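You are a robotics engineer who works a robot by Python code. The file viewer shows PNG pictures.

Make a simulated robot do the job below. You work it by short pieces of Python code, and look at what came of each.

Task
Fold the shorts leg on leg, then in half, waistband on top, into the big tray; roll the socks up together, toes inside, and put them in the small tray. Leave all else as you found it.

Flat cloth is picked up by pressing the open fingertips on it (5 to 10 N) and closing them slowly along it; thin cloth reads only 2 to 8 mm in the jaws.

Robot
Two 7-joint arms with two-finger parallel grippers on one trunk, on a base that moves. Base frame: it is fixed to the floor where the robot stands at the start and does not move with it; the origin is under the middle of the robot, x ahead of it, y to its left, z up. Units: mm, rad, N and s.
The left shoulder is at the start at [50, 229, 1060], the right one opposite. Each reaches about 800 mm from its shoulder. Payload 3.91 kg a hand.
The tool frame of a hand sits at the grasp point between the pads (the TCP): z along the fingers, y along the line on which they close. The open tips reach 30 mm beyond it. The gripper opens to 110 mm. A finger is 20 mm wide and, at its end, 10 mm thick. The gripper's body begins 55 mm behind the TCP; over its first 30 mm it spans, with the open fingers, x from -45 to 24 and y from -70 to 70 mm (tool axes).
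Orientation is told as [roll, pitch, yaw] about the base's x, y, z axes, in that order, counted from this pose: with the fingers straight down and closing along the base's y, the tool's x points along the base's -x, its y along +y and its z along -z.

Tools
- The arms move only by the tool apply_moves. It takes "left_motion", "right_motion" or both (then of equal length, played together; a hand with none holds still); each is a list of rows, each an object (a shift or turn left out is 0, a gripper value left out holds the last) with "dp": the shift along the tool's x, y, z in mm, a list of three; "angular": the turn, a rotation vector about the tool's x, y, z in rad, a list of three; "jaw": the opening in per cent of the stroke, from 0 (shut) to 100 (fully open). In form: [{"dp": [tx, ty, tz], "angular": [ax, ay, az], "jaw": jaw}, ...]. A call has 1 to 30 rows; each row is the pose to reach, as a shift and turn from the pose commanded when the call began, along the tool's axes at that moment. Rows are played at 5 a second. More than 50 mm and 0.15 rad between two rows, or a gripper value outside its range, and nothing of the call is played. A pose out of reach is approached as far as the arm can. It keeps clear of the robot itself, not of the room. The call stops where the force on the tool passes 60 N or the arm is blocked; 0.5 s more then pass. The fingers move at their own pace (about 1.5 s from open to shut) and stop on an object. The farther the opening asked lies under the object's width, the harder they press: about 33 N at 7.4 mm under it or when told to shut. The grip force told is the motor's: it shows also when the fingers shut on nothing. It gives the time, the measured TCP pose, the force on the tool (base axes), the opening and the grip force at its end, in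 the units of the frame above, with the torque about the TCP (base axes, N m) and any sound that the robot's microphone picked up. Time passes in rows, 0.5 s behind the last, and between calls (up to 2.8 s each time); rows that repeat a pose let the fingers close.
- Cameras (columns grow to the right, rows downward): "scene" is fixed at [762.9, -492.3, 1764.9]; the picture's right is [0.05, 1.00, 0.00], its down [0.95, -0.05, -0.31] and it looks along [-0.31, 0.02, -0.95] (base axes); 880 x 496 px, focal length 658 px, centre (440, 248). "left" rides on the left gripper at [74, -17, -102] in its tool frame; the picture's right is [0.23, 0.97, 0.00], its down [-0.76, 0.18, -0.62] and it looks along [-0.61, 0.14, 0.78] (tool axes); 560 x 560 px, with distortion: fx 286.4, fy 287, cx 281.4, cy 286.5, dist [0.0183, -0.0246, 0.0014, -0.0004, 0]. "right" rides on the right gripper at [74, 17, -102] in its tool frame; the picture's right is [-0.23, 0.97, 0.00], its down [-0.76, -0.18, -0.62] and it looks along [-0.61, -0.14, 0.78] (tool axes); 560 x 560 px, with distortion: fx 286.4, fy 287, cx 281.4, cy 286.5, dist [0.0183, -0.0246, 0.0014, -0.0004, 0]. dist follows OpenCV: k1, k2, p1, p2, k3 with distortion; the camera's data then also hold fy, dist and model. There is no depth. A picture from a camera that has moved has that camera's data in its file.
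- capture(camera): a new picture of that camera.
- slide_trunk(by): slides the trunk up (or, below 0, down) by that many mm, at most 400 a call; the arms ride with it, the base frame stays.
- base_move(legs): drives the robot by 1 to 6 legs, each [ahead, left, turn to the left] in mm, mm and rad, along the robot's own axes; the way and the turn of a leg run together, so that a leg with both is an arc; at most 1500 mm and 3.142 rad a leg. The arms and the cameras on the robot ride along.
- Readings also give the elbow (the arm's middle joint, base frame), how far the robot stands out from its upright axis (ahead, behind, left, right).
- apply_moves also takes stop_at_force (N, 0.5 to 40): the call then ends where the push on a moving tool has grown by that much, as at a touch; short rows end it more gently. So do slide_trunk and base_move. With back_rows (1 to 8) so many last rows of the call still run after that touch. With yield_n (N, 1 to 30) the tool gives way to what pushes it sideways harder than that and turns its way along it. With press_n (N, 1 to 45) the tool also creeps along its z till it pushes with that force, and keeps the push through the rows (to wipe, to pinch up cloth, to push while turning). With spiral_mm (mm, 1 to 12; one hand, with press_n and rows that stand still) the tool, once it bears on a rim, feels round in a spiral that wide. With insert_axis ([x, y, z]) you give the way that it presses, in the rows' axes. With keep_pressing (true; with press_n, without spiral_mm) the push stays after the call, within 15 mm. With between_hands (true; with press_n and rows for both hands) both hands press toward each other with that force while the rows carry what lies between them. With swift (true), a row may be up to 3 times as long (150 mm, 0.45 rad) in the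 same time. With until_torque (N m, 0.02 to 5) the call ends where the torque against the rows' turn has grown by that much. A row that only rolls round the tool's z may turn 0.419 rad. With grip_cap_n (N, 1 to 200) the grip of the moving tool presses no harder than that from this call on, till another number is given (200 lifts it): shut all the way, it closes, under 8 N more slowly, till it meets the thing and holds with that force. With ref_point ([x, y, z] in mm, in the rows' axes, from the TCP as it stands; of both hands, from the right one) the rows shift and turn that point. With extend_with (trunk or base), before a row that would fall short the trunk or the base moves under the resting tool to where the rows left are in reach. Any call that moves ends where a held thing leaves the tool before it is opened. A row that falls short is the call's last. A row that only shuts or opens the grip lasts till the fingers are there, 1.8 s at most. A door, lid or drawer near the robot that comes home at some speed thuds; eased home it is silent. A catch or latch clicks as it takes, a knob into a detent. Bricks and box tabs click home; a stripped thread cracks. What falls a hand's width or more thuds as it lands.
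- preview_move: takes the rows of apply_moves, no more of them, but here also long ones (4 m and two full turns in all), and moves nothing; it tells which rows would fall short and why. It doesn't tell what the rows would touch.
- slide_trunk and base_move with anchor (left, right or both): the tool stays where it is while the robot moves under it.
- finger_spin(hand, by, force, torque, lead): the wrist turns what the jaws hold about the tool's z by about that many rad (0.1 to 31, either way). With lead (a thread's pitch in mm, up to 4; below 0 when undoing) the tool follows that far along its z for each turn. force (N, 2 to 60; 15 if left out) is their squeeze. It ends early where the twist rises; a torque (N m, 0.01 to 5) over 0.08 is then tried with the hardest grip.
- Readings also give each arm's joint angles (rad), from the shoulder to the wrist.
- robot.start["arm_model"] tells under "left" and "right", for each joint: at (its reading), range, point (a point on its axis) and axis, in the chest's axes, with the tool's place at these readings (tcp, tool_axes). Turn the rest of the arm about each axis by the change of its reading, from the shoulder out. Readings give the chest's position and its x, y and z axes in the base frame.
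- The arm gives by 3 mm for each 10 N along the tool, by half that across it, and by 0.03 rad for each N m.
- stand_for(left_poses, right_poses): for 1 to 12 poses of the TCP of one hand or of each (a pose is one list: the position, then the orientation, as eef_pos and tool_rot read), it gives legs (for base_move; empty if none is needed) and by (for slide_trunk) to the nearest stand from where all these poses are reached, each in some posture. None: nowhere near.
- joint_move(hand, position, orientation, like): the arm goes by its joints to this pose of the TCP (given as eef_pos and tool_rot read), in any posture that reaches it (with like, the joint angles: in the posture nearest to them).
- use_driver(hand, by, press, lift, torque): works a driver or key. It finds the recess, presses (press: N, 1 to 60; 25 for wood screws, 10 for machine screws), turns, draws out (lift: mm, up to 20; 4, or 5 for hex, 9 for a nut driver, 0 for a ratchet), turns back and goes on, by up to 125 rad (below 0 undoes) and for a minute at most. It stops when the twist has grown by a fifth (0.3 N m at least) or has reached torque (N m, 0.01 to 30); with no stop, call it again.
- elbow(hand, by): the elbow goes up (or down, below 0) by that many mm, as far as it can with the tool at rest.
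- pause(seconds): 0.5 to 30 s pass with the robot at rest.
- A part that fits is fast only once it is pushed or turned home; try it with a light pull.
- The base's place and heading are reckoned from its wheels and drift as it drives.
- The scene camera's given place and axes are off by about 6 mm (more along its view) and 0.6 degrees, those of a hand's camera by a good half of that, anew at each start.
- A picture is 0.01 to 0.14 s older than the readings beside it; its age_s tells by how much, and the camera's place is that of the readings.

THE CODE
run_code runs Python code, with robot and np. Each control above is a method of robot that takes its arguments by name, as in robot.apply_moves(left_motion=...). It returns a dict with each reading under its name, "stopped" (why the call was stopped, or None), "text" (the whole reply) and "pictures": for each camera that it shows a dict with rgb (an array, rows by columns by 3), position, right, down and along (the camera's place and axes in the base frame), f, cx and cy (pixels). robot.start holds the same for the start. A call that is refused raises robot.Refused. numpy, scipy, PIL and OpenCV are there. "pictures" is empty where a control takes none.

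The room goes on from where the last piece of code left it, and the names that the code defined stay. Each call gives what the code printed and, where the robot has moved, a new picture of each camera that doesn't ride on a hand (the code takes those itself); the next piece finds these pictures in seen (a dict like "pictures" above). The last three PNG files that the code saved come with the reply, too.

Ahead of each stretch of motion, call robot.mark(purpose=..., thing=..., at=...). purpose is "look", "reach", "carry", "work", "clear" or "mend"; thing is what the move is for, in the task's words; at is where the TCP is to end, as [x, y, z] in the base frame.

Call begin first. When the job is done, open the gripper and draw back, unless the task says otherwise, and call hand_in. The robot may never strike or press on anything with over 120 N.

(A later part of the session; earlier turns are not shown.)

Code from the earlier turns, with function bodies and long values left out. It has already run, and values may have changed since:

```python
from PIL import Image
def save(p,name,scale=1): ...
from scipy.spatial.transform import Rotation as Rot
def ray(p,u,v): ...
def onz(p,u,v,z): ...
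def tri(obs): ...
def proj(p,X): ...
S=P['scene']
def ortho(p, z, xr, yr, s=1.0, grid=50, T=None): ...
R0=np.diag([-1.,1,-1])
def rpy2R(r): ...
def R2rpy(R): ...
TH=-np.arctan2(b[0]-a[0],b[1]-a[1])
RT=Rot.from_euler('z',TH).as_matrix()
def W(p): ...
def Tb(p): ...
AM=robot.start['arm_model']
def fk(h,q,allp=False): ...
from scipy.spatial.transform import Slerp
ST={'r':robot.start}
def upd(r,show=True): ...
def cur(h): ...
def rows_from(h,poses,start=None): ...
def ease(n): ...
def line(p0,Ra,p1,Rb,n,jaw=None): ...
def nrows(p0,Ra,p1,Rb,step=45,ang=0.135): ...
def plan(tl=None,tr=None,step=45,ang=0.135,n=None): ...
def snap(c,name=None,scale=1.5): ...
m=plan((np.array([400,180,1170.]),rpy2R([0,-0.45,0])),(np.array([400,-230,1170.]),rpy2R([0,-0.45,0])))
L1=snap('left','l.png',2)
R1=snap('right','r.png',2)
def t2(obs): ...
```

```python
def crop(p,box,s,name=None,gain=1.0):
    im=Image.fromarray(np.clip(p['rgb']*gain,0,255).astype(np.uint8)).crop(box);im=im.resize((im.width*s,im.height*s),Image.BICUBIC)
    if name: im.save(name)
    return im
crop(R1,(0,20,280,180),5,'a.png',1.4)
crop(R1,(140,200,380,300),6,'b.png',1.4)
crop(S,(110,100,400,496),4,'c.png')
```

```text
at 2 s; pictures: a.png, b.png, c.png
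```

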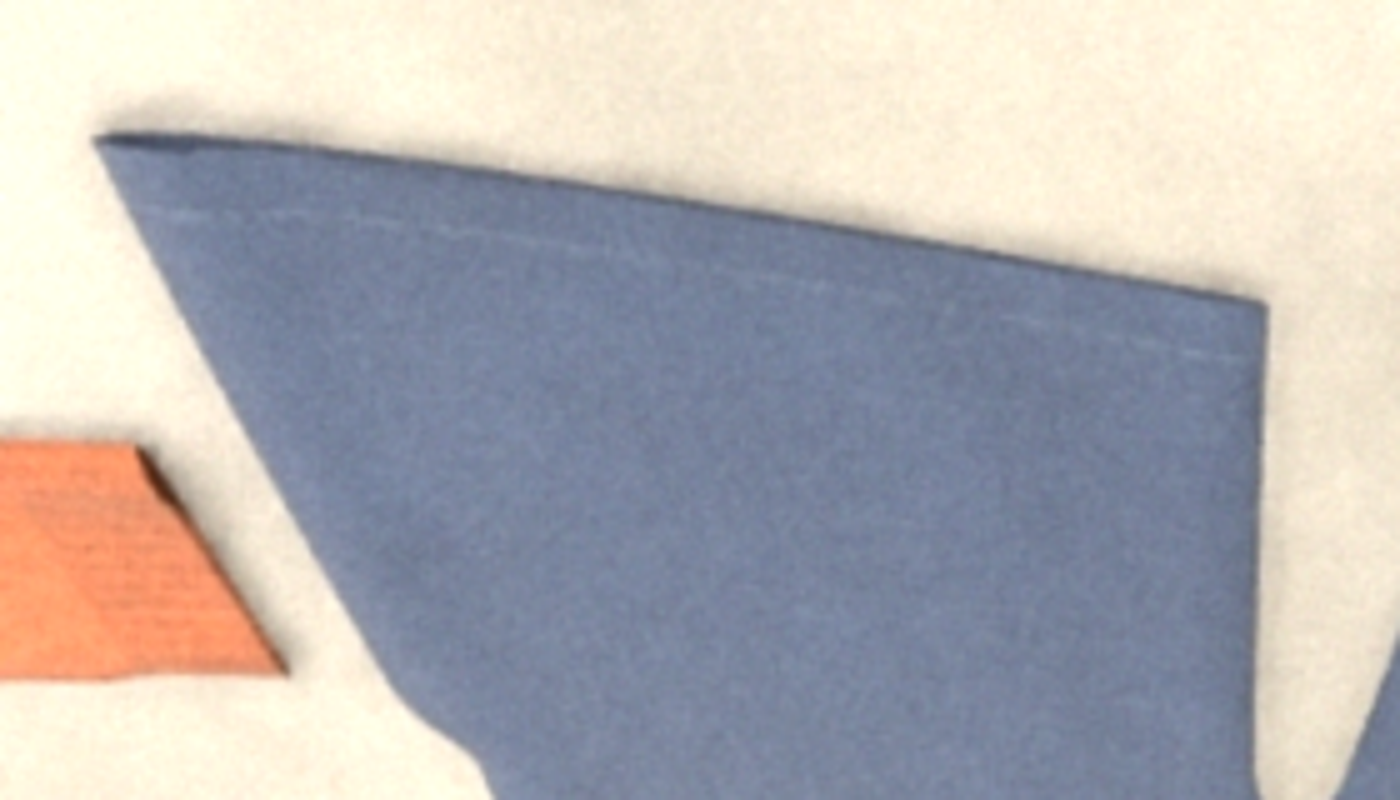

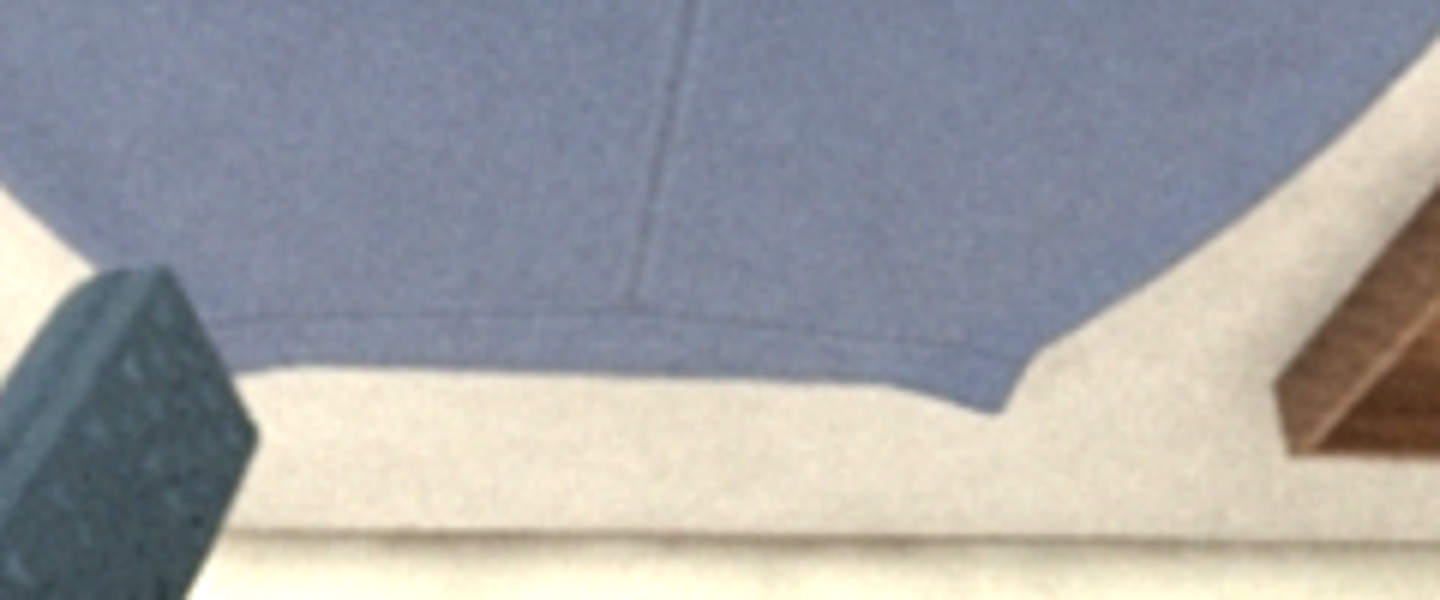

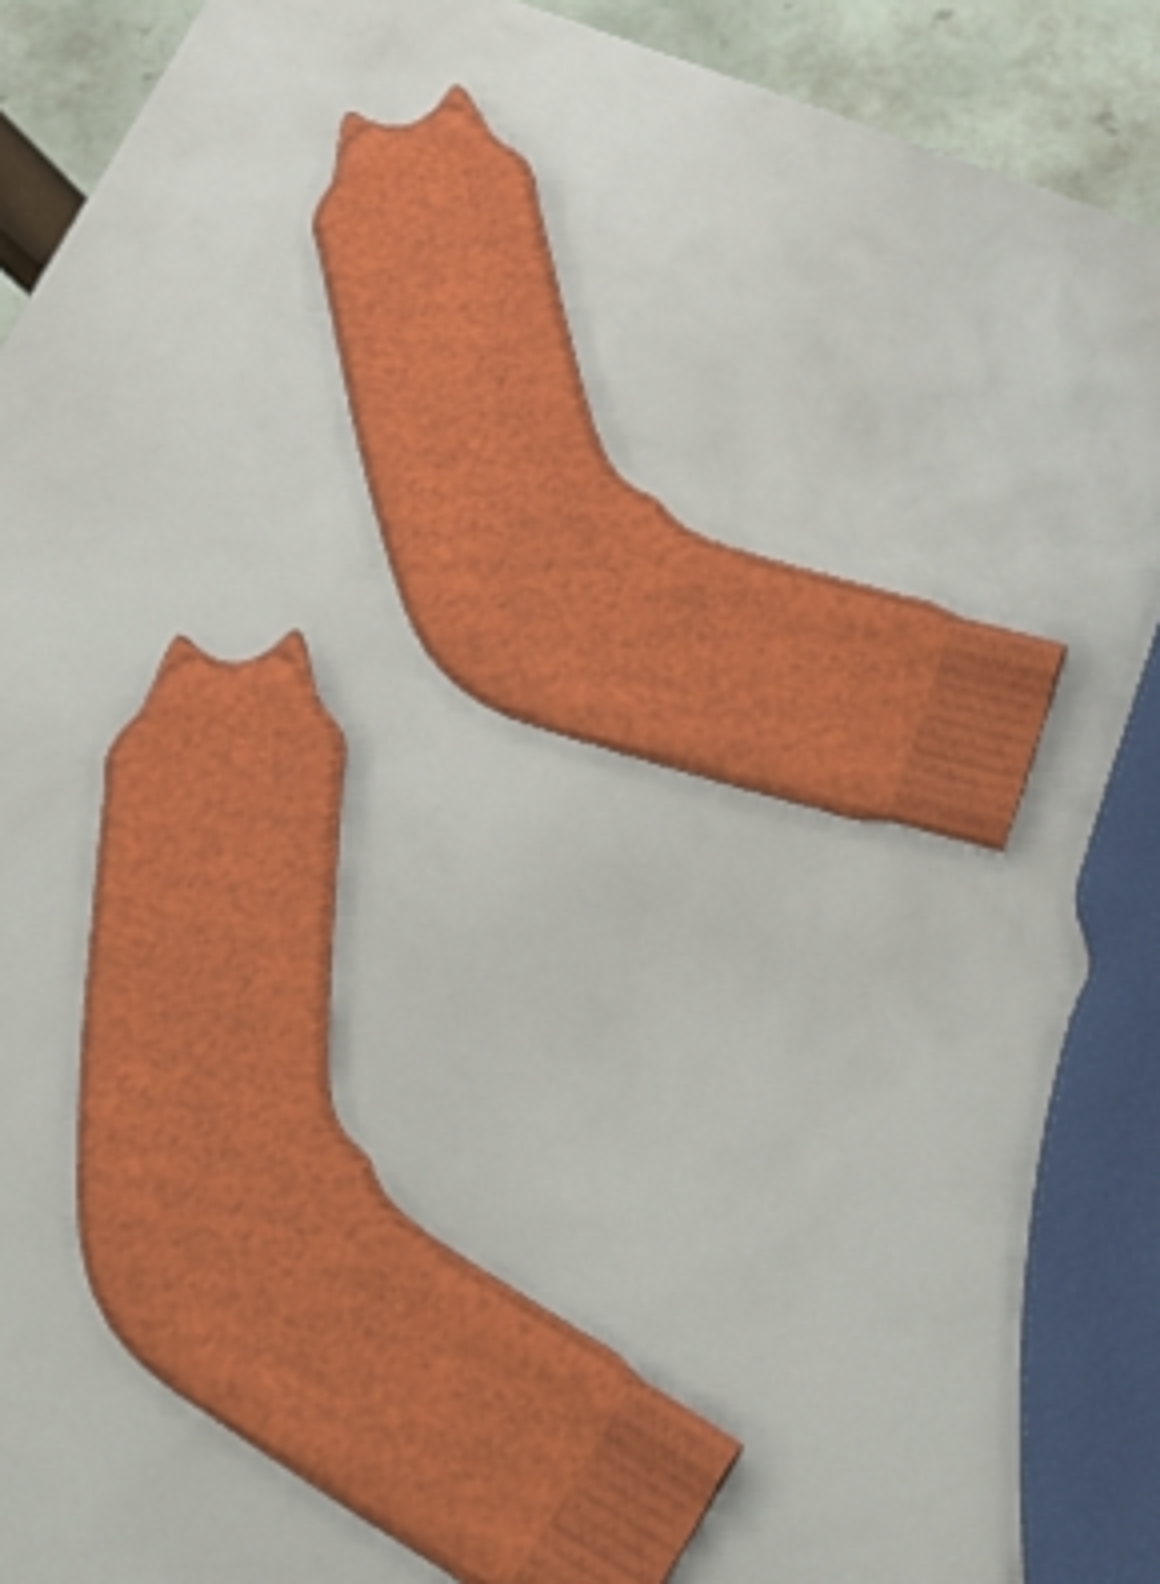

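```python
from scipy.optimize import least_squares
def Rz(a): return Rot.from_euler('z',a).as_matrix()
def Ry(a): return Rot.from_euler('y',a).as_matrix()
def Rx(a): return Rot.from_euler('x',a).as_matrix()
def toolR(yaw,tilt=0,roll=0): return Rz(yaw)@Ry(-tilt)@Rx(roll)@R0   # tilt>0: fingers lean toward heading yaw
# analytic arm: shoulder S, wrist Wr, swivel angle
Z={h:fk(h,np.zeros(7),True) for h in AM}
for h in AM:
    m_=AM[h];q=np.zeros(7);R=np.eye(3);ax=[]
    for i in range(7):
        a_=np.array(m_['axis'][i]);a_/=np.linalg.norm(a_);ax.append(R@a_);R=R@Rot.from_rotvec(a_*(0-m_['at'][i])).as_matrix()
    print(h,np.array(ax).round(2).tolist())
```

```text
left [[0.0, -1.0, 0.0], [1.0, 0.0, 0.0], [-0.0, -0.0, 1.0], [-0.0, -1.0, 0.0], [-0.0, -0.0, 1.0], [0.0, -1.0, -0.0], [-0.0, -0.0, 1.0]]
right [[0.0, -1.0, 0.0], [-1.0, 0.0, 0.0], [-0.0, 0.0, -1.0], [0.0, -1.0, -0.0], [-0.0, 0.0, -1.0], [0.0, -1.0, -0.0], [0.0, 0.0, -1.0]]
at 2 s; pictures: none, as the robot has not moved
```

```python
QR=np.array(AM['left']['range'])
def rx(a): c,s=np.cos(a),np.sin(a);return np.array([[1,0,0],[0,c,-s],[0,s,c]])
def ry(a): c,s=np.cos(a),np.sin(a);return np.array([[c,0,s],[0,1,0],[-s,0,c]])
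def rz(a): c,s=np.cos(a),np.sin(a);return np.array([[c,-s,0],[s,c,0],[0,0,1]])
Rx,Ry,Rz=rx,ry,rz
EU=np.array([20,0,-310.]);EF=np.array([-20,0,-300.])
def wrap(a): return (a+np.pi)%(2*np.pi)-np.pi
def ik_all(h,p,R,nsw=36):
    """p,R in chest frame -> list of (q,elbow,wrist,margin)"""
    sg=1 if h=='left' else -1
    Sh=np.array([50,229.*sg,0]);Wr=p-190*R[:,2];D=Wr-Sh;d=np.linalg.norm(D)
    l1,l2=np.linalg.norm(EU),np.linalg.norm(EF)
    c=(d*d-l1*l1-l2*l2)/(2*l1*l2)
    if abs(c)>1: return []
    q4=np.arccos(c)+np.arctan2(20,310)+np.arctan2(20,300)
    w0=EU+ry(-q4)@EF
    a=w0/np.linalg.norm(w0);A=np.stack([a,[0,1,0],np.cross(a,[0,1,0])],1)
    b=D/d;n0=np.cross([0,0,1],b);n0/=np.linalg.norm(n0)+1e-9;n1=np.cross(b,n0);out=[]
    for sw in np.linspace(-np.pi,np.pi,nsw,endpoint=False):
        n=n0*np.cos(sw)+n1*np.sin(sw);Rs=np.stack([b,n,np.cross(b,n)],1)@A.T
        M=(Rs@ry(-q4)).T@R@R0
        for br in(0,1):
            q2=np.arcsin(np.clip(-Rs[1,2],-1,1));q2=np.pi-q2 if br else q2;c2=np.cos(q2)
            if abs(c2)<1e-6: continue
            q1=-np.arctan2(Rs[0,2]/c2,Rs[2,2]/c2);q3=np.arctan2(Rs[1,0]/c2,Rs[1,1]/c2)
            for s6 in(1,-1):
                t=s6*np.arccos(np.clip(M[2,2],-1,1));st=np.sin(t)+1e-12
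                q5=np.arctan2(M[1,2]/st,M[0,2]/st);q7=np.arctan2(M[2,1]/st,-M[2,0]/st)
                q=np.array([q1,wrap(sg*q2),sg*q3,q4,sg*q5,-t,sg*q7])
                mg=min((q-QR[:,0]).min(),(QR[:,1]-q).min())
                if mg>0: out.append((q,Sh+Rs@EU,Wr,mg))
    return out
for h in AM:
    p,Rc=cur(h);sol=ik_all(h,p-np.array(ST['r']['chest position']),Rc,360);q0=np.array(ST['r'][h+'_joint angles'])
    b_=min(sol,key=lambda s:np.abs(s[0]-q0).sum());print(b_[0].round(2),q0)
def to_chest(st,p,R):
    # st=(u,v,theta,zchest) in the table frame
    Q=rz(st[2]).T;return Q@(np.asarray(p,float)-[st[0],st[1],st[3]]),Q@R
def wd(h,st,p,R):
    pc,Rc=to_chest(st,p,R);return np.linalg.norm(pc-190*Rc[:,2]-[50,229 if h=='left' else -229,0])
for th in(0,25,35,45,55,65):
    t=np.radians(th);u0=484-35-np.hypot(215*np.sin(t),130*np.cos(t))
    best=None
    for v0 in range(-300,300,20):
        st=(u0,v0,t,1060)
        ds=[wd('right',st,[1020,180,830],toolR(0.5,0.4)),wd('left',st,[605,312,830],toolR(np.pi/2,0)),
            wd('right',st,[1020,-160,860],toolR(1.2,1.0)),wd('left',st,[605,-290,860],toolR(np.pi/2,1.0)),wd('left',st,[605,-290,860],toolR(np.pi/2,0.0))]
        if best is None or max(ds[:4])<best[0]: best=(max(ds[:4]),v0,np.round(ds))
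    print(th,round(u0),best)
```

```text
[ 2.29  0.79 -1.46  1.88 -1.29  1.8  -2.01] [ 2.295  0.791 -1.463  1.883 -1.29   1.796 -2.011]
[-0.15  2.4   0.76  1.89 -0.95  1.37 -2.35] [-0.145  2.398  0.761  1.895 -0.944  1.363 -2.349]
0 319 (np.float64(708.0710402066311), -20, array([708., 261., 604., 707., 552.]))
25 300 (np.float64(685.0517345720789), -120, array([685., 412., 529., 670., 535.]))
35 286 (np.float64(673.6845376360997), -140, array([668., 474., 513., 674., 549.]))
45 271 (np.float64(665.6900273073093), -180, array([666., 548., 503., 663., 553.]))
55 258 (np.float64(664.3723051937715), -220, array([664., 622., 498., 654., 561.]))
65 247 (np.float64(671.1973858990954), -220, array([637., 671., 498., 667., 585.]))
at 2 s; pictures: none, as the robot has not moved
```

```python
def base_T():
    x,y,h=ST['r']['robot x, y, heading'];p=Tb([x,y,0]);return p[0],p[1],h-TH
def leg_to(u,v,th):
    u0,v0,t0=base_T();d=rz(t0).T@np.array([u-u0,v-v0,0]);dt=th-t0
    if abs(dt)>1e-3:   # constant twist (arc)
        V=np.array([[np.sin(dt),-(1-np.cos(dt))],[1-np.cos(dt),np.sin(dt)]])/dt;d2=np.linalg.solve(V,d[:2])
    else: d2=d[:2]
    return [float(d2[0]),float(d2[1]),float(dt)]
lg=leg_to(215,130,np.radians(35));print(lg)
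robot.mark(purpose='reach',thing='shorts',at=W([680,170,1170]).tolist())
r=upd(robot.base_move(legs=[lg]));print(r['text']);print(base_T())
S2=snap('scene','s.png',2);R2=snap('right','r.png',2);L2=snap('left','l.png',2)
```

```text
[251.22806498121756, 10.384030452685682, 0.18201487339012212]
t 4.7 stopped None
  left T [ 433.9  509.4 1170.4] rpyT [ 0.003 -0.452  0.607] F [-0.2 -0.3 -0.2] w 110.0 g 0.1 q [2.295, 0.791, -1.463, 1.885, -1.292, 1.796, -2.009] elbT [ 141.  618. 1216.]
  right T [ 668.5  173.1 1169.7] rpyT [-0.003 -0.447  0.613] F [-0.5 -0.  -0.2] w 110.0 g 0.1 q [-0.143, 2.396, 0.761, 1.895, -0.944, 1.363, -2.351] elbT [ 535. -163. 1293.]
  chestT [ 208.9  133.  1060.3] base [244.6, 38.2, 0.188] out [420.0, 300.0, 500.0, 500.0]
t: 4.7
left_eef_pos: [605.6, 284.7, 1170.4]
left_tool_rot: [0.003, -0.452, 0.181]
left_ft_force: [-0.3, -0.2, -0.2]
left_wrist_torque: [-0.01, -0.01, 0.01]
left_gripper_width: 110.0
left_grip_force: 0.1
left_joint angles: [2.295, 0.791, -1.463, 1.885, -1.292, 1.796, -2.009]
left_elbow: [383.9, 504.1, 1216.0]
right_eef_pos: [680.3, -118.5, 1169.7]
right_tool_rot: [-0.003, -0.447, 0.187]
right_ft_force: [-0.5, 0.2, -0.2]
right_wrist_torque: [-0.01, -0.08, -0.01]
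right_gripper_width: 110.0
right_grip_force: 0.1
right_joint angles: [-0.143, 2.396, 0.761, 1.895, -0.944, 1.363, -2.351]
right_elbow: [419.9, -369.0, 1292.9]
trunk travel left (down, up): [-280.0, 223.0]
robot x, y, heading: [244.6, 38.2, 0.188]
stands out: [420.0, 300.0, 500.0, 500.0]
chest position: [245.2, 34.8, 1060.3]
chest axes: [[0.9831, 0.1829, -0.0001], [-0.1829, 0.9831, 0.0], [0.0001, 0.0, 1.0]]
(np.float64(206.97398882705147), np.float64(135.8313952995388), np.float64(0.6138503648078932))
at 5 s; pictures: scene, s.png, r.png, l.png
```

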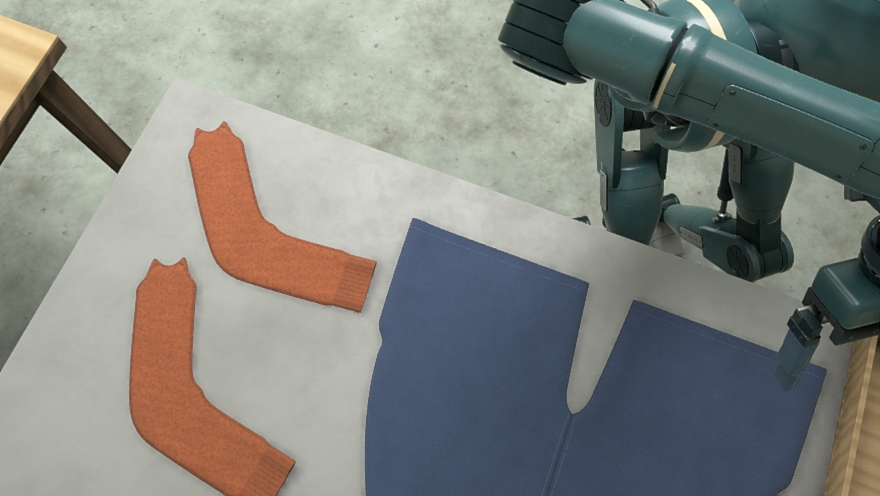

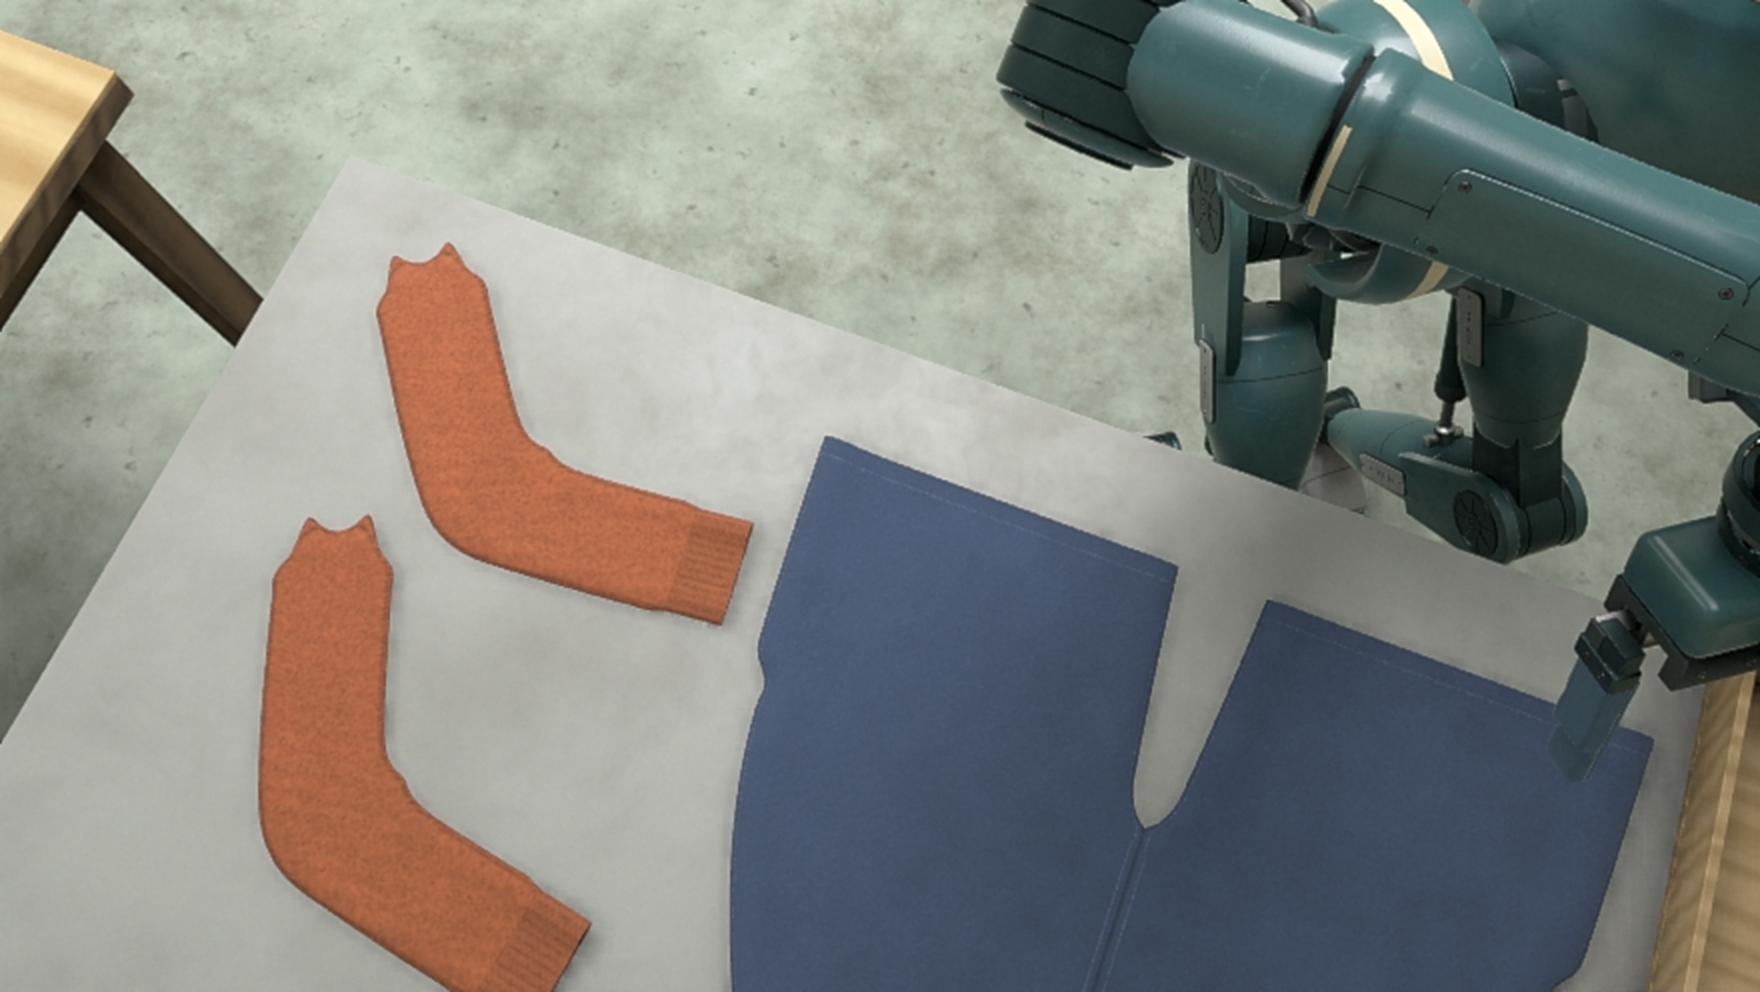

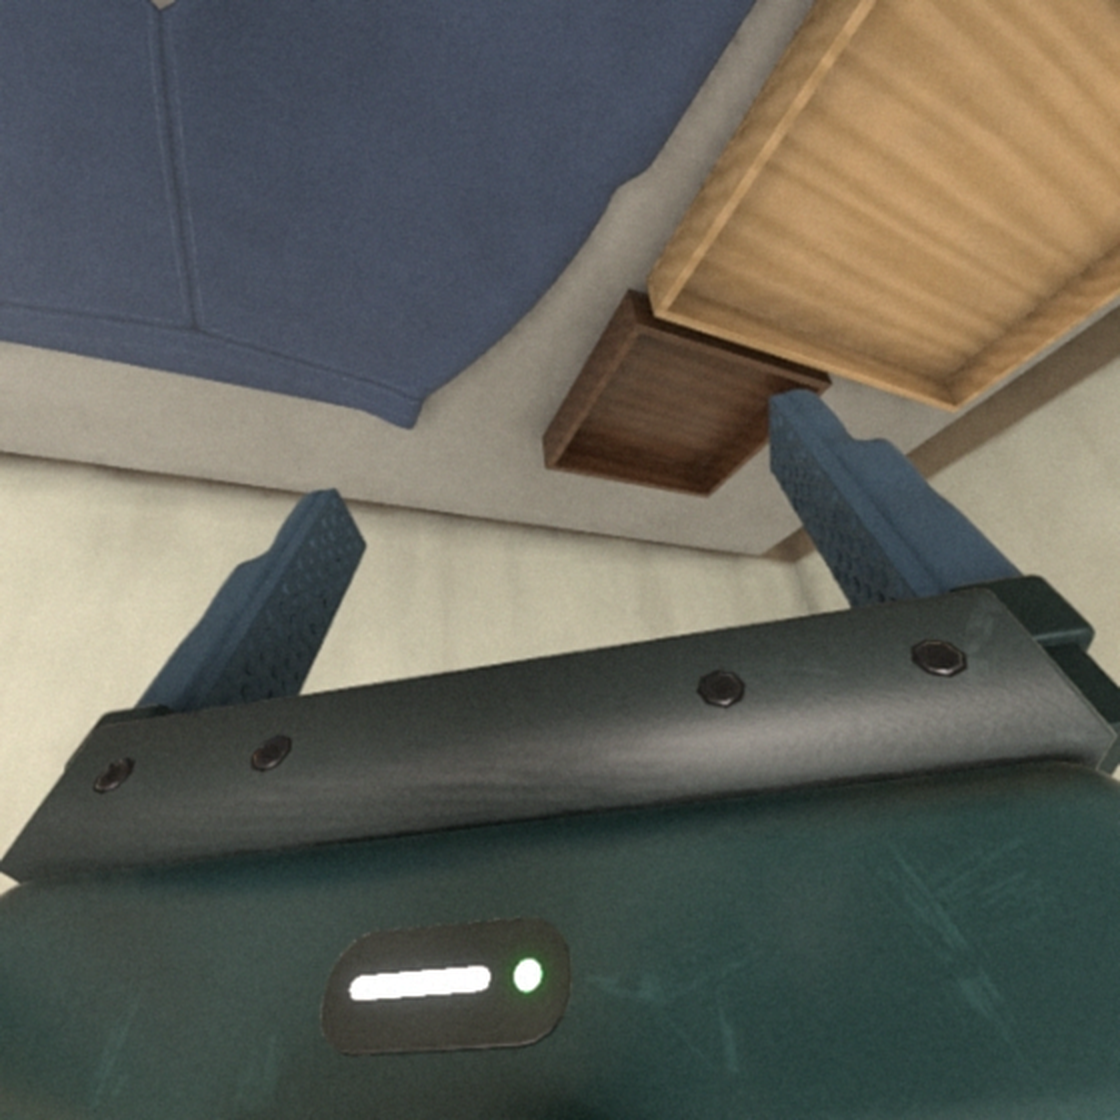

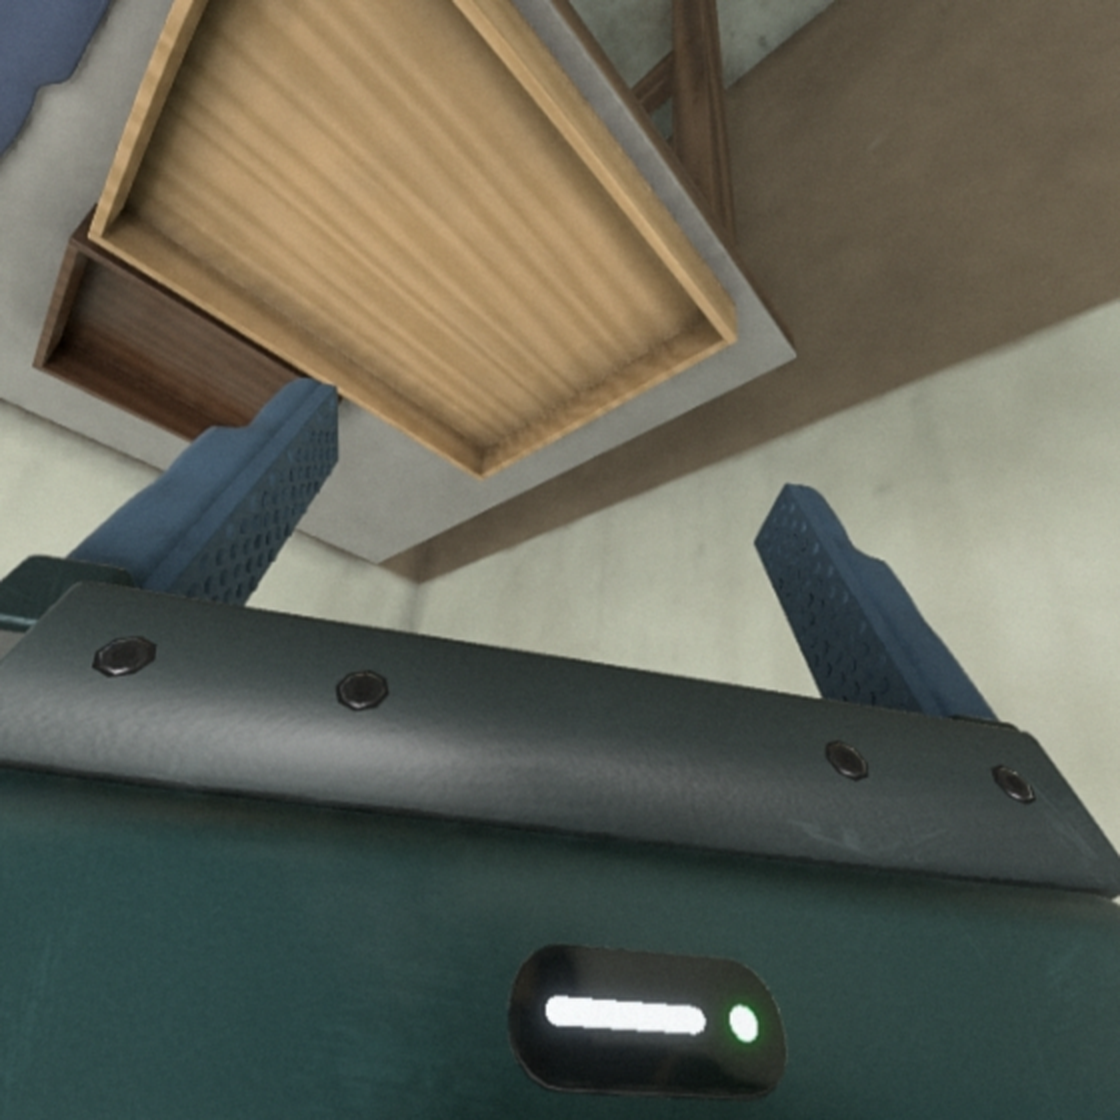

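```python
def inrobot(p,x,y,h):
    Q=rz(h).T;q=dict(p);q['position']=Q@(np.array(p['position'])-[x,y,0])
    for k in('right','down','along'): q[k]=Q@np.array(p[k])
    return q
Sa=inrobot(S,-0.1,0.1,0.0);Sb=inrobot(S2,245.2,34.8,0.184)
print('Lplate',tri([(Sa,697,61),(Sb,735,163)]))
print('Rplate',tri([(Sa,566,63),(Sb,603,190)]))
print('pelvis front',tri([(Sa,668,17),(Sb,688,151)]))
print('L knee disc',tri([(Sa,689,165),(Sb,738,261)]))
for z in(600,650,700,750,800): print(z,'hip disc',onz(Sb,603,102,z).round(),'pelvis',onz(Sb,688,151,z).round(),onz(Sa,668,17,z).round())
print('waist L',t2([(R2,413/2,428/2),(R1,612/2,537/2)]))
print('seam top',t2([(R2,196/2,329/2),(R1,493/2,501/2)]))
print('crotch',t2([(R2,161/2,10/2),(R1,515/2,373/2),(S,572,414)]))
print('small tray far right top',t2([(R2,546/2,467/2),(R1,710/2,550/2),(L2,34/2,366/2)]))
print('big far left top',t2([(R2,955/2,409/2),(R1,1048/2,483/2),(L2,482/2,478/2),(L1,594/2,578/2)]))
print('big far right top',t2([(R2,655/2,316/2),(L2,88/2,236/2),(L1,345/2,477/2)]))
print('big near left top',t2([(L2,736/2,341/2),(L1,777/2,494/2)]))
ortho(R2,803,(700,1300),(-200,900),1.4,50,T=W).save('o1.png')
crop(S2,(560,0,880,300),4,'a.png',1.5)
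```

```text
Lplate (array([  5.85978158,  74.74311414, 603.81058778]), [0.5, 0.5])
Rplate (array([   4.72514594, -197.05117633,  616.6488612 ]), [0.2, 0.2])
pelvis front (array([  1.26787589, -46.9862585 , 729.23106102]), [21.7, 21.7])
L knee disc (array([164.70267371,  89.80729483, 444.50472654]), [0.8, 0.8])
600 hip disc [-184. -132.  600.] pelvis [-41.  -4. 600.] [-107.   35.  600.]
650 hip disc [-159. -152.  650.] pelvis [-22. -30. 650.] [-70.  12. 650.]
700 hip disc [-133. -173.  700.] pelvis [ -2. -56. 700.] [-32. -10. 700.]
750 hip disc [-107. -194.  750.] pelvis [ 17. -82. 750.] [  5. -33. 750.]
800 hip disc [ -82. -214.  800.] pelvis [  37. -108.  800.] [ 42. -56. 800.]
waist L (array([1059.7,  200.2,  803.1]), [1.3, 1.3])
seam top (array([986.1,  10.1, 800.8]), [2.4, 2.4])
crotch (array([763.9,  12.3, 797. ]), [2.8, 2.8, 5.4])
small tray far right top (array([1045.1,  346.8,  838. ]), [3.3, 6.1, 9.4])
big far left top (array([826.7, 741.6, 842. ]), [7.0, 3.1, 3.8, 5.7])
big far right top (array([824.6, 357.5, 849. ]), [6.3, 1.9, 4.6])
big near left top (array([502.2, 736.6, 856.8]), [0.3, 0.3])
at 5 s; pictures: o1.png, a.png
```

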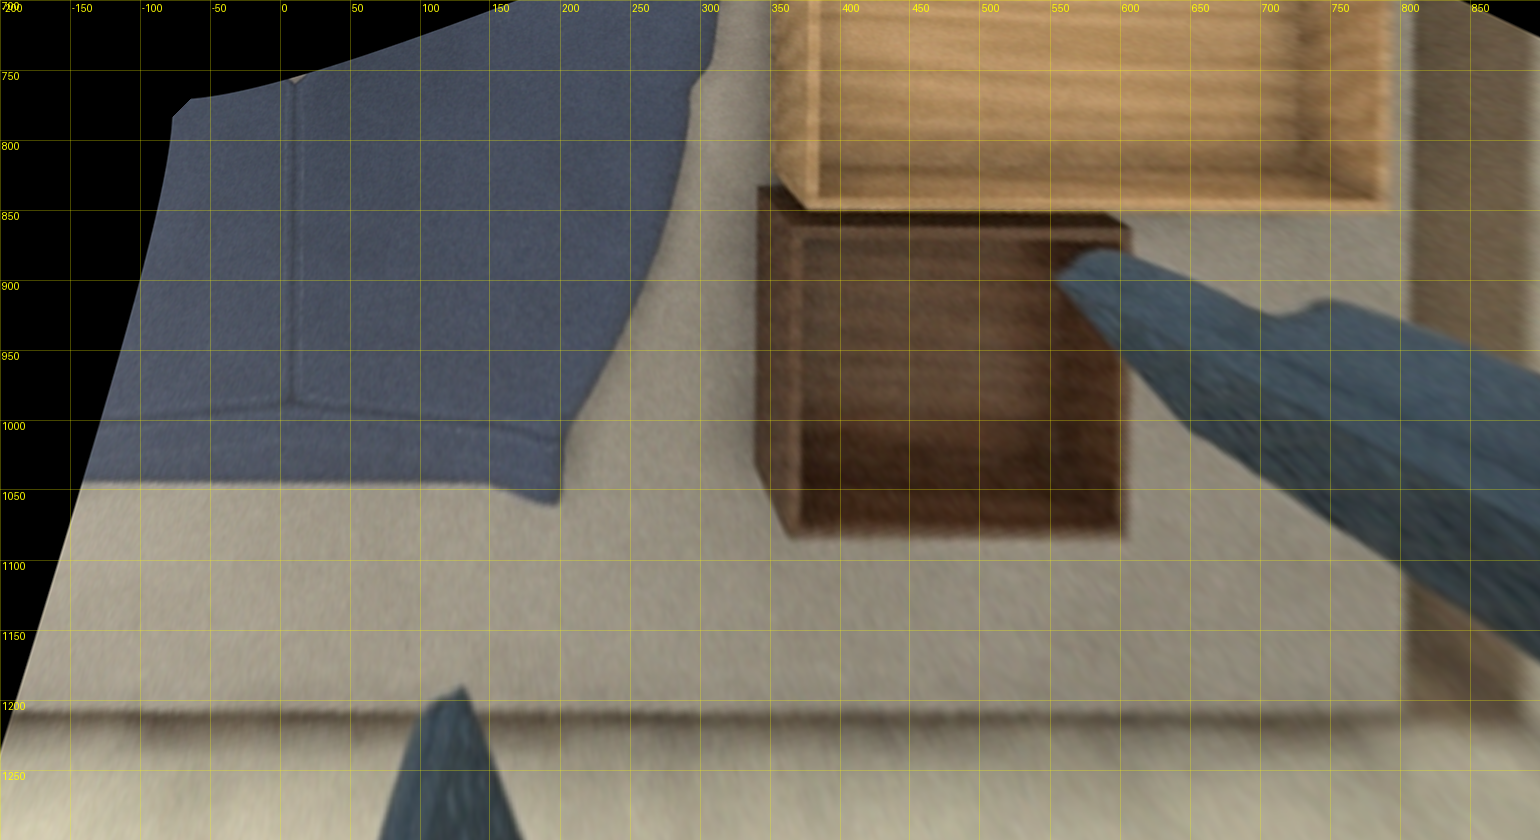

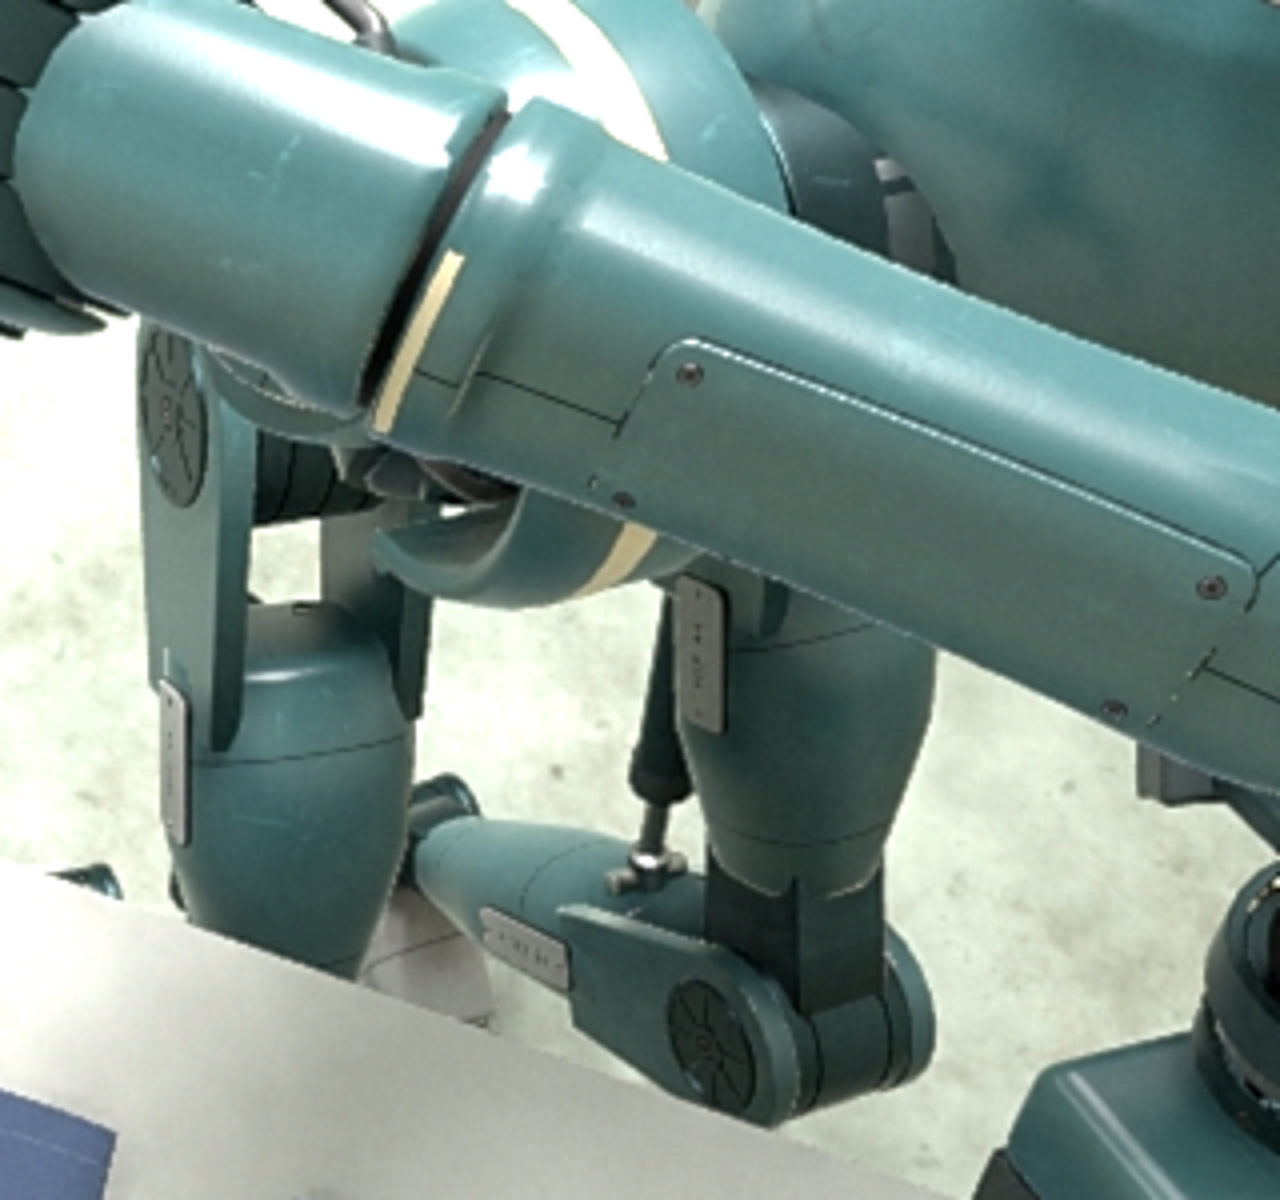

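```python
def segd(a,b,c,d,n=12):
    t=np.linspace(0,1,n)[:,None];A=a+(b-a)*t;B=c+(d-c)*t
    return np.linalg.norm(A[:,None]-B[None],axis=2).min()
def torso_d(a,b,n=12):
    t=np.linspace(0,1,n)[:,None];A=a+(b-a)*t
    lo=np.array([-120,-130,-280]);hi=np.array([100,130,120])
    return np.linalg.norm(np.maximum(0,np.maximum(lo-A,A-hi)),axis=1).min()
def good(h,st,p,R):
    pc,Rc=to_chest(st,p,R);out=[]
    Sh=np.array([50,229 if h=='left' else -229,0.])
    for q,e,w,mg in ik_all(h,pc,Rc,48):
        c=min(torso_d(e,w),torso_d(Sh+(e-Sh)*0.5,e),torso_d(w,pc))-55
        zc=e[2]+st[3]-800-60
        out.append((min(mg*200,c,zc),q,e,w,pc))
    return sorted(out,key=lambda s:-s[0])
def tcp_from_tip(tip,R,d=30): return np.asarray(tip,float)-d*R[:,2]
VC=12
for th in(25,35,45):
  t=np.radians(th);u0=345
  for v0 in(60,0,-60):
    s0=(u0,v0,t,1060);res=[]
    for tilt in(0,0.25,0.45):
        R=toolR(np.pi/2,tilt);g=good('right',s0,tcp_from_tip([1020,185,803],R),R);res.append((round(g[0][0]) if g else None,round(wd('right',s0,tcp_from_tip([1020,185,803],R),R))))
    R=toolR(np.pi/2,0);g=good('left',s0,[608,312,833],R)
    print('start',th,v0,res,'left',round(g[0][0]) if g else None)
  for v0 in(-240,-320,-400):
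    s0=(u0,v0,t,1060);res=[]
    for tilt in(0,0.4,0.8):
        R=toolR(np.pi/2,tilt);g=good('left',s0,tcp_from_tip([608,-288,815],R),R);g2=good('right',s0,tcp_from_tip([1020,-161,815],R),R)
        res.append((round(g[0][0]) if g else None,round(g2[0][0]) if g2 else None))
    print('  end',th,v0,res)
```

```text
start 25 60 [(None, 618), (113, 593), (127, 578)] left 66
start 25 0 [(None, 651), (None, 622), (86, 603)] left 74
start 25 -60 [(None, 687), (None, 654), (None, 633)] left 90
  end 25 -240 [(22, 109), (None, 139), (None, 153)]
  end 25 -320 [(74, None), (17, 112), (None, 134)]
  end 25 -400 [(81, None), (63, None), (5, 84)]
start 35 60 [(119, 579), (148, 554), (158, 540)] left 98
start 35 0 [(43, 610), (129, 582), (142, 564)] left 106
start 35 -60 [(None, 646), (None, 614), (118, 593)] left 123
  end 35 -240 [(None, 120), (None, 166), (None, 174)]
  end 35 -320 [(44, 111), (None, 147), (None, 162)]
  end 35 -400 [(90, None), (37, 117), (None, 143)]
start 45 60 [(126, 541), (159, 519), (170, 506)] left 110
start 45 0 [(121, 572), (157, 544), (169, 528)] left 119
start 45 -60 [(70, 606), (142, 575), (154, 555)] left 128
  end 45 -240 [(None, 119), (None, 165), (None, 176)]
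  end 45 -320 [(14, 120), (None, 168), (None, 163)]
  end 45 -400 [(61, 89), (10, 154), (None, 153)]
at 5 s; pictures: none, as the robot has not moved
```

```python
def chestW():
    r=ST['r'];return np.array(r['chest position'],float),np.array(r['chest axes'],float).T
def as_now(st,p,R):
    c,A=chestW();pc,Rc=to_chest(st,p,R);return c+A@pc,A@Rc
def prev(seqs):
    # seqs: {hand:[(st,pT,RT)]}
    m={h+'_motion':rows_from(h,[(*as_now(st,p,R),None) for st,p,R in s]) for h,s in seqs.items()}
    try: return robot.preview_move(**m)['text']
    except robot.Refused as e: return 'REFUSED '+str(e)
VC=11.
def fold1(th,u0,va,D,tl0,tl1,tr1,zc=1060):
    s0=(u0,va,th,zc);s1=(u0,va-D,th,zc)
    rl,rr=174,299
    aL=np.arccos(min(1,D/2/rl));aR=np.arccos(D/2/rr)
    Ls=[];Rs=[]
    def add(st,al,ar,fl,fr,dz=0):
        Rl=toolR(np.pi/2,-tl0+(tl0+tl1)*fl);Rr_=toolR(-np.pi/2,-tr1*fr)
        Ls.append((st,tcp_from_tip([1020,VC+rl*np.cos(al),805+rl*np.sin(al)+dz],Rl),Rl))
        Rs.append((st,tcp_from_tip([608,VC+rr*np.cos(ar),805+rr*np.sin(ar)+dz],Rr_),Rr_))
    add(s0,0,0,0,0,120);add(s0,0,0,0,0)
    for f in(0.33,0.66,1): add(s0,aL*f,aR*f,0.5*f,0.3*f)
    for f in(0.66,0.33,0): add(s1,np.pi-aL*f,np.pi-aR*f,1-0.5*f,1-0.7*f)
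    return {'left':Ls,'right':Rs}
for th,u0,va,D in[(-35,335,270,280),(-35,335,250,280),(-30,340,240,280),(-40,330,290,280)]:
    sq=fold1(np.radians(th),u0,va,D,0.5,0.0,0.8)
    print(th,u0,va,D,[round(wd('left',*s)) for s in sq['left']],[round(wd('right',*s)) for s in sq['right']])
    print([ (round(good('right',*s)[0][0]) if good('right',*s) else None) for s in sq['right']])
    print(prev(sq))
```

```text
-35 335 270 280 [534, 535, 537, 546, 563, 576, 589, 601] [453, 446, 430, 423, 429, 398, 402, 437]
[2, None, 22, 65, 92, 129, 135, 154]
right hand would fall short: row 1, 2, 3, 4, 5, 6, 8 (row 1: joint 2 at its end (1 is at the shoulder); short by 347.0 mm and 0.716 rad; another posture of the arm reaches the last pose; with extend_with the robot looks for a place from which the rows are in reach)
-35 335 250 280 [529, 530, 531, 540, 555, 567, 579, 591] [464, 458, 441, 431, 431, 394, 394, 427]
[None, None, 10, 57, 86, 127, 128, 153]
right hand would fall short: row 1, 2, 3, 4, 5, 6, 7, 8 (row 1: joint 2 at its end (1 is at the shoulder); short by 365.0 mm and 0.733 rad; another posture of the arm reaches the last pose; with extend_with the robot looks for a place from which the rows are in reach)
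-30 340 240 280 [540, 540, 542, 550, 565, 578, 590, 601] [456, 450, 431, 418, 414, 370, 365, 398]
[None, None, 19, 64, 94, 108, 104, 132]
right hand would fall short: row 1, 2, 3, 4, 5, 6 (row 1: joint 2 at its end (1 is at the shoulder); short by 354.0 mm and 0.768 rad; another posture of the arm reaches the last pose; with extend_with the robot looks for a place from which the rows are in reach)
-40 330 290 280 [528, 528, 530, 540, 557, 571, 584, 596] [457, 450, 437, 435, 447, 426, 436, 471]
[None, None, 19, 61, 86, 121, 139, 142]
right hand would fall short: row 1, 2, 3, 4, 5, 6, 7, 8 (row 1: joint 2 at its end (1 is at the shoulder); short by 350.0 mm and 0.663 rad; another posture of the arm reaches the last pose; with extend_with the robot looks for a place from which the rows are in reach)
at 5 s; pictures: scene
```

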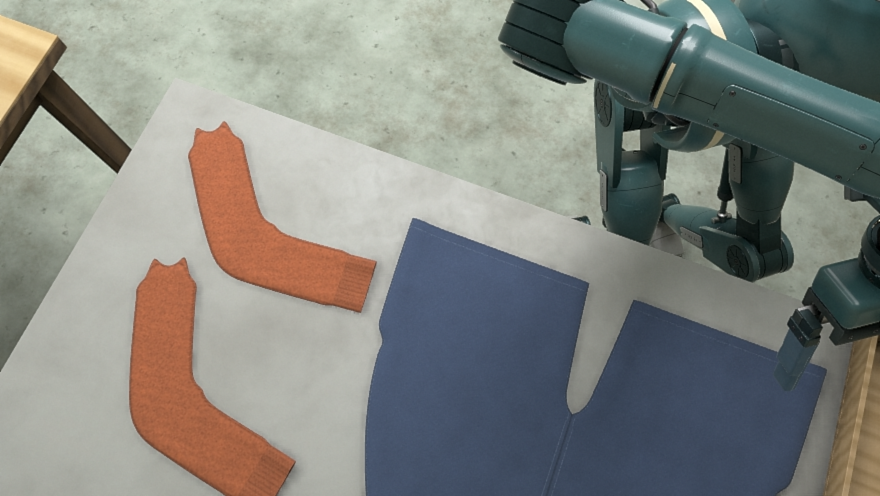

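```python
st0=(0,0,0,1060)
print('     ',*[f'{y:5d}' for y in range(-100,351,50)])
for x in range(200,551,50):
    row=[]
    for y in range(-100,351,50):
        g=[s for s in good('right',st0,[x,y,833],toolR(-0.9,0)) if s[1][1]<1.5]
        row.append(f'{g[0][0]:5.0f}' if g else '    -')
    print(f'{x:5d}',*row)
g=[s for s in good('right',st0,[235,140,833],toolR(-0.9,0)) if s[1][1]<1.5]
for s in g[:8]: print(round(s[0]),s[1].round(2),s[2].round())
```

```text
-100   -50     0    50   100   150   200   250   300   350
  200     -     7    36    45    45    20     -     -     -     -
  250    10    32    58    88    63    32     1     -     -     -
  300    41    61    85    94    71    40     7     -     -     -
  350    75    93   112    96    75    42     8     -     -     -
  400   112   124   111    96    73    39     1     -     -     -
  450   134   120   107    92    65    29     -     -     -     -
  500   127   116   101    84    49     6     -     -     -     -
  550   118   106    90    61    15     -     -     -     -     -
35 [ 1.41 -0.23 -1.59  1.78 -1.72  1.62 -0.23] [ 344. -140.  -48.]
35 [ 1.31 -0.23 -1.53  1.78 -1.8   1.72 -0.25] [ 337. -140.  -77.]
34 [ 1.51 -0.23 -1.65  1.78 -1.64  1.52 -0.22] [ 347. -139.  -19.]
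34 [ 1.2  -0.23 -1.47  1.78 -1.89  1.82 -0.28] [ 328. -138. -105.]
32 [ 1.61 -0.24 -1.71  1.78 -1.56  1.41 -0.22] [ 346. -135.   10.]
29 [ 1.2  -0.23 -1.47  1.78  1.25 -1.82  2.86] [ 328. -138. -105.]
28 [ 1.72 -0.26 -1.77  1.78 -1.48  1.31 -0.23] [ 342. -131.   39.]
24 [ 1.82 -0.28 -1.83  1.78 -1.4   1.21 -0.24] [ 335. -124.   66.]
at 5 s; pictures: none, as the robot has not moved
```

```python
def branch(h,st,p,R,q6sign=-1): return [s for s in good(h,st,p,R) if s[1][1]<1.45 and s[1][5]*q6sign>0]
th=np.radians(-30);s0=(320,280,th,1060);s1=(320,35,th,1060)
def Rf(tilt,phi): return rx(phi)@toolR(0,tilt)
print(Rf(0,0.5)[:,2])
KL=[(s0,[1035,165,920],Rf(0.5,0)),(s0,[1035,165,803],Rf(0.5,0)),(s0,[1035,134,860],Rf(0.6,0.1)),(s1,[1035,-111,860],Rf(0.6,0.1)),(s1,[1035,-120,818],Rf(0.7,0.6))]
KR=[(s0,[590,294,920],Rf(0,0)),(s0,[590,294,803],Rf(0,0)),(s0,[610,134,1035],Rf(0,0.1)),(s1,[610,-111,1035],Rf(0,0.1)),(s1,[590,-249,818],Rf(0,0.7))]
for h,K in(('left',KL),('right',KR)):
    for st,tip,R in K:
        p=tcp_from_tip(tip,R);g=branch(h,st,p,R)
        print(h,round(wd(h,st,p,R)),(round(g[0][0]),g[0][1].round(2),g[0][2].round()) if g else None)
```

```text
[ 0.          0.47942554 -0.87758256]
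left 539 (130, array([ 1.82,  0.48, -1.86,  1.12,  1.38, -1.31,  1.19]), array([326., 357.,  64.]))
left 540 (133, array([ 1.46,  0.5 , -1.58,  1.11,  1.04, -1.28,  1.23]), array([330., 360., -33.]))
left 549 (121, array([ 1.61,  0.37, -1.71,  1.04,  1.06, -1.36,  1.25]), array([346., 322.,   8.]))
left 549 (121, array([ 1.61,  0.37, -1.71,  1.04,  1.06, -1.36,  1.25]), array([346., 322.,   8.]))
left 602 (74, array([ 1.4 , -0.03, -1.62,  0.48,  0.64, -1.51,  0.92]), array([355., 199., -52.]))
right 423 (32, array([ 2.  , -0.24, -1.58,  1.74,  1.97, -1.4 ,  1.42]), array([ 319., -136.,  124.]))
right 417 (29, array([ 1.41, -0.26, -1.6 ,  1.77,  1.42, -1.62,  1.5 ]), array([ 341., -131.,  -48.]))
right 414 (97, array([ 2.19,  0.29, -1.6 ,  1.79,  2.24, -1.51,  0.97]), array([ 296., -298.,  176.]))
right 414 (97, array([ 2.19,  0.29, -1.6 ,  1.79,  2.24, -1.51,  0.97]), array([ 296., -298.,  176.]))
right 404 (136, array([ 1.38,  0.91, -1.57,  1.83,  2.1 , -1.23,  0.25]), array([ 253., -461.,  -38.]))
at 5 s; pictures: none, as the robot has not moved
```

```python
lg=leg_to(320,280,np.radians(-30));print(lg)
robot.mark(purpose='reach',thing='shorts',at=W([776,241,1170]).tolist())
r=upd(robot.base_move(legs=[lg]));print(base_T())
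S3=snap('scene');R3=snap('right','r.png',1.5);L3=snap('left','l.png',1.5)
```

```text
[126.10334100202364, 146.70481882148408, -1.1374491404061922]
t 12.3 stopped stopped in leg 1: the robot was blocked (the scanner: something stands in the base's way); the commanded pose is now the measured one
  left T [ 754.4  256.2 1170.2] rpyT [ 0.003 -0.452 -0.467] F [-0.2 -0.4  0. ] w 110.0 g 0.0 q [2.295, 0.791, -1.463, 1.885, -1.292, 1.796, -2.009] elbT [ 710.  565. 1216.]
  right T [ 570.1 -110.1 1169.9] rpyT [-0.004 -0.447 -0.462] F [-0.3  0.6  0.3] w 110.0 g 0.1 q [-0.143, 2.396, 0.761, 1.895, -0.944, 1.363, -2.351] elbT [ 211. -153. 1293.]
  chestT [ 316.1  275.3 1060.4] base [404.0, 119.1, -0.892] out [420.0, 300.0, 500.0, 500.0]
(np.float64(318.718207400786), np.float64(275.3534351905375), np.float64(-0.46614963519210684))
at 12 s; pictures: scene, r.png, l.png
```

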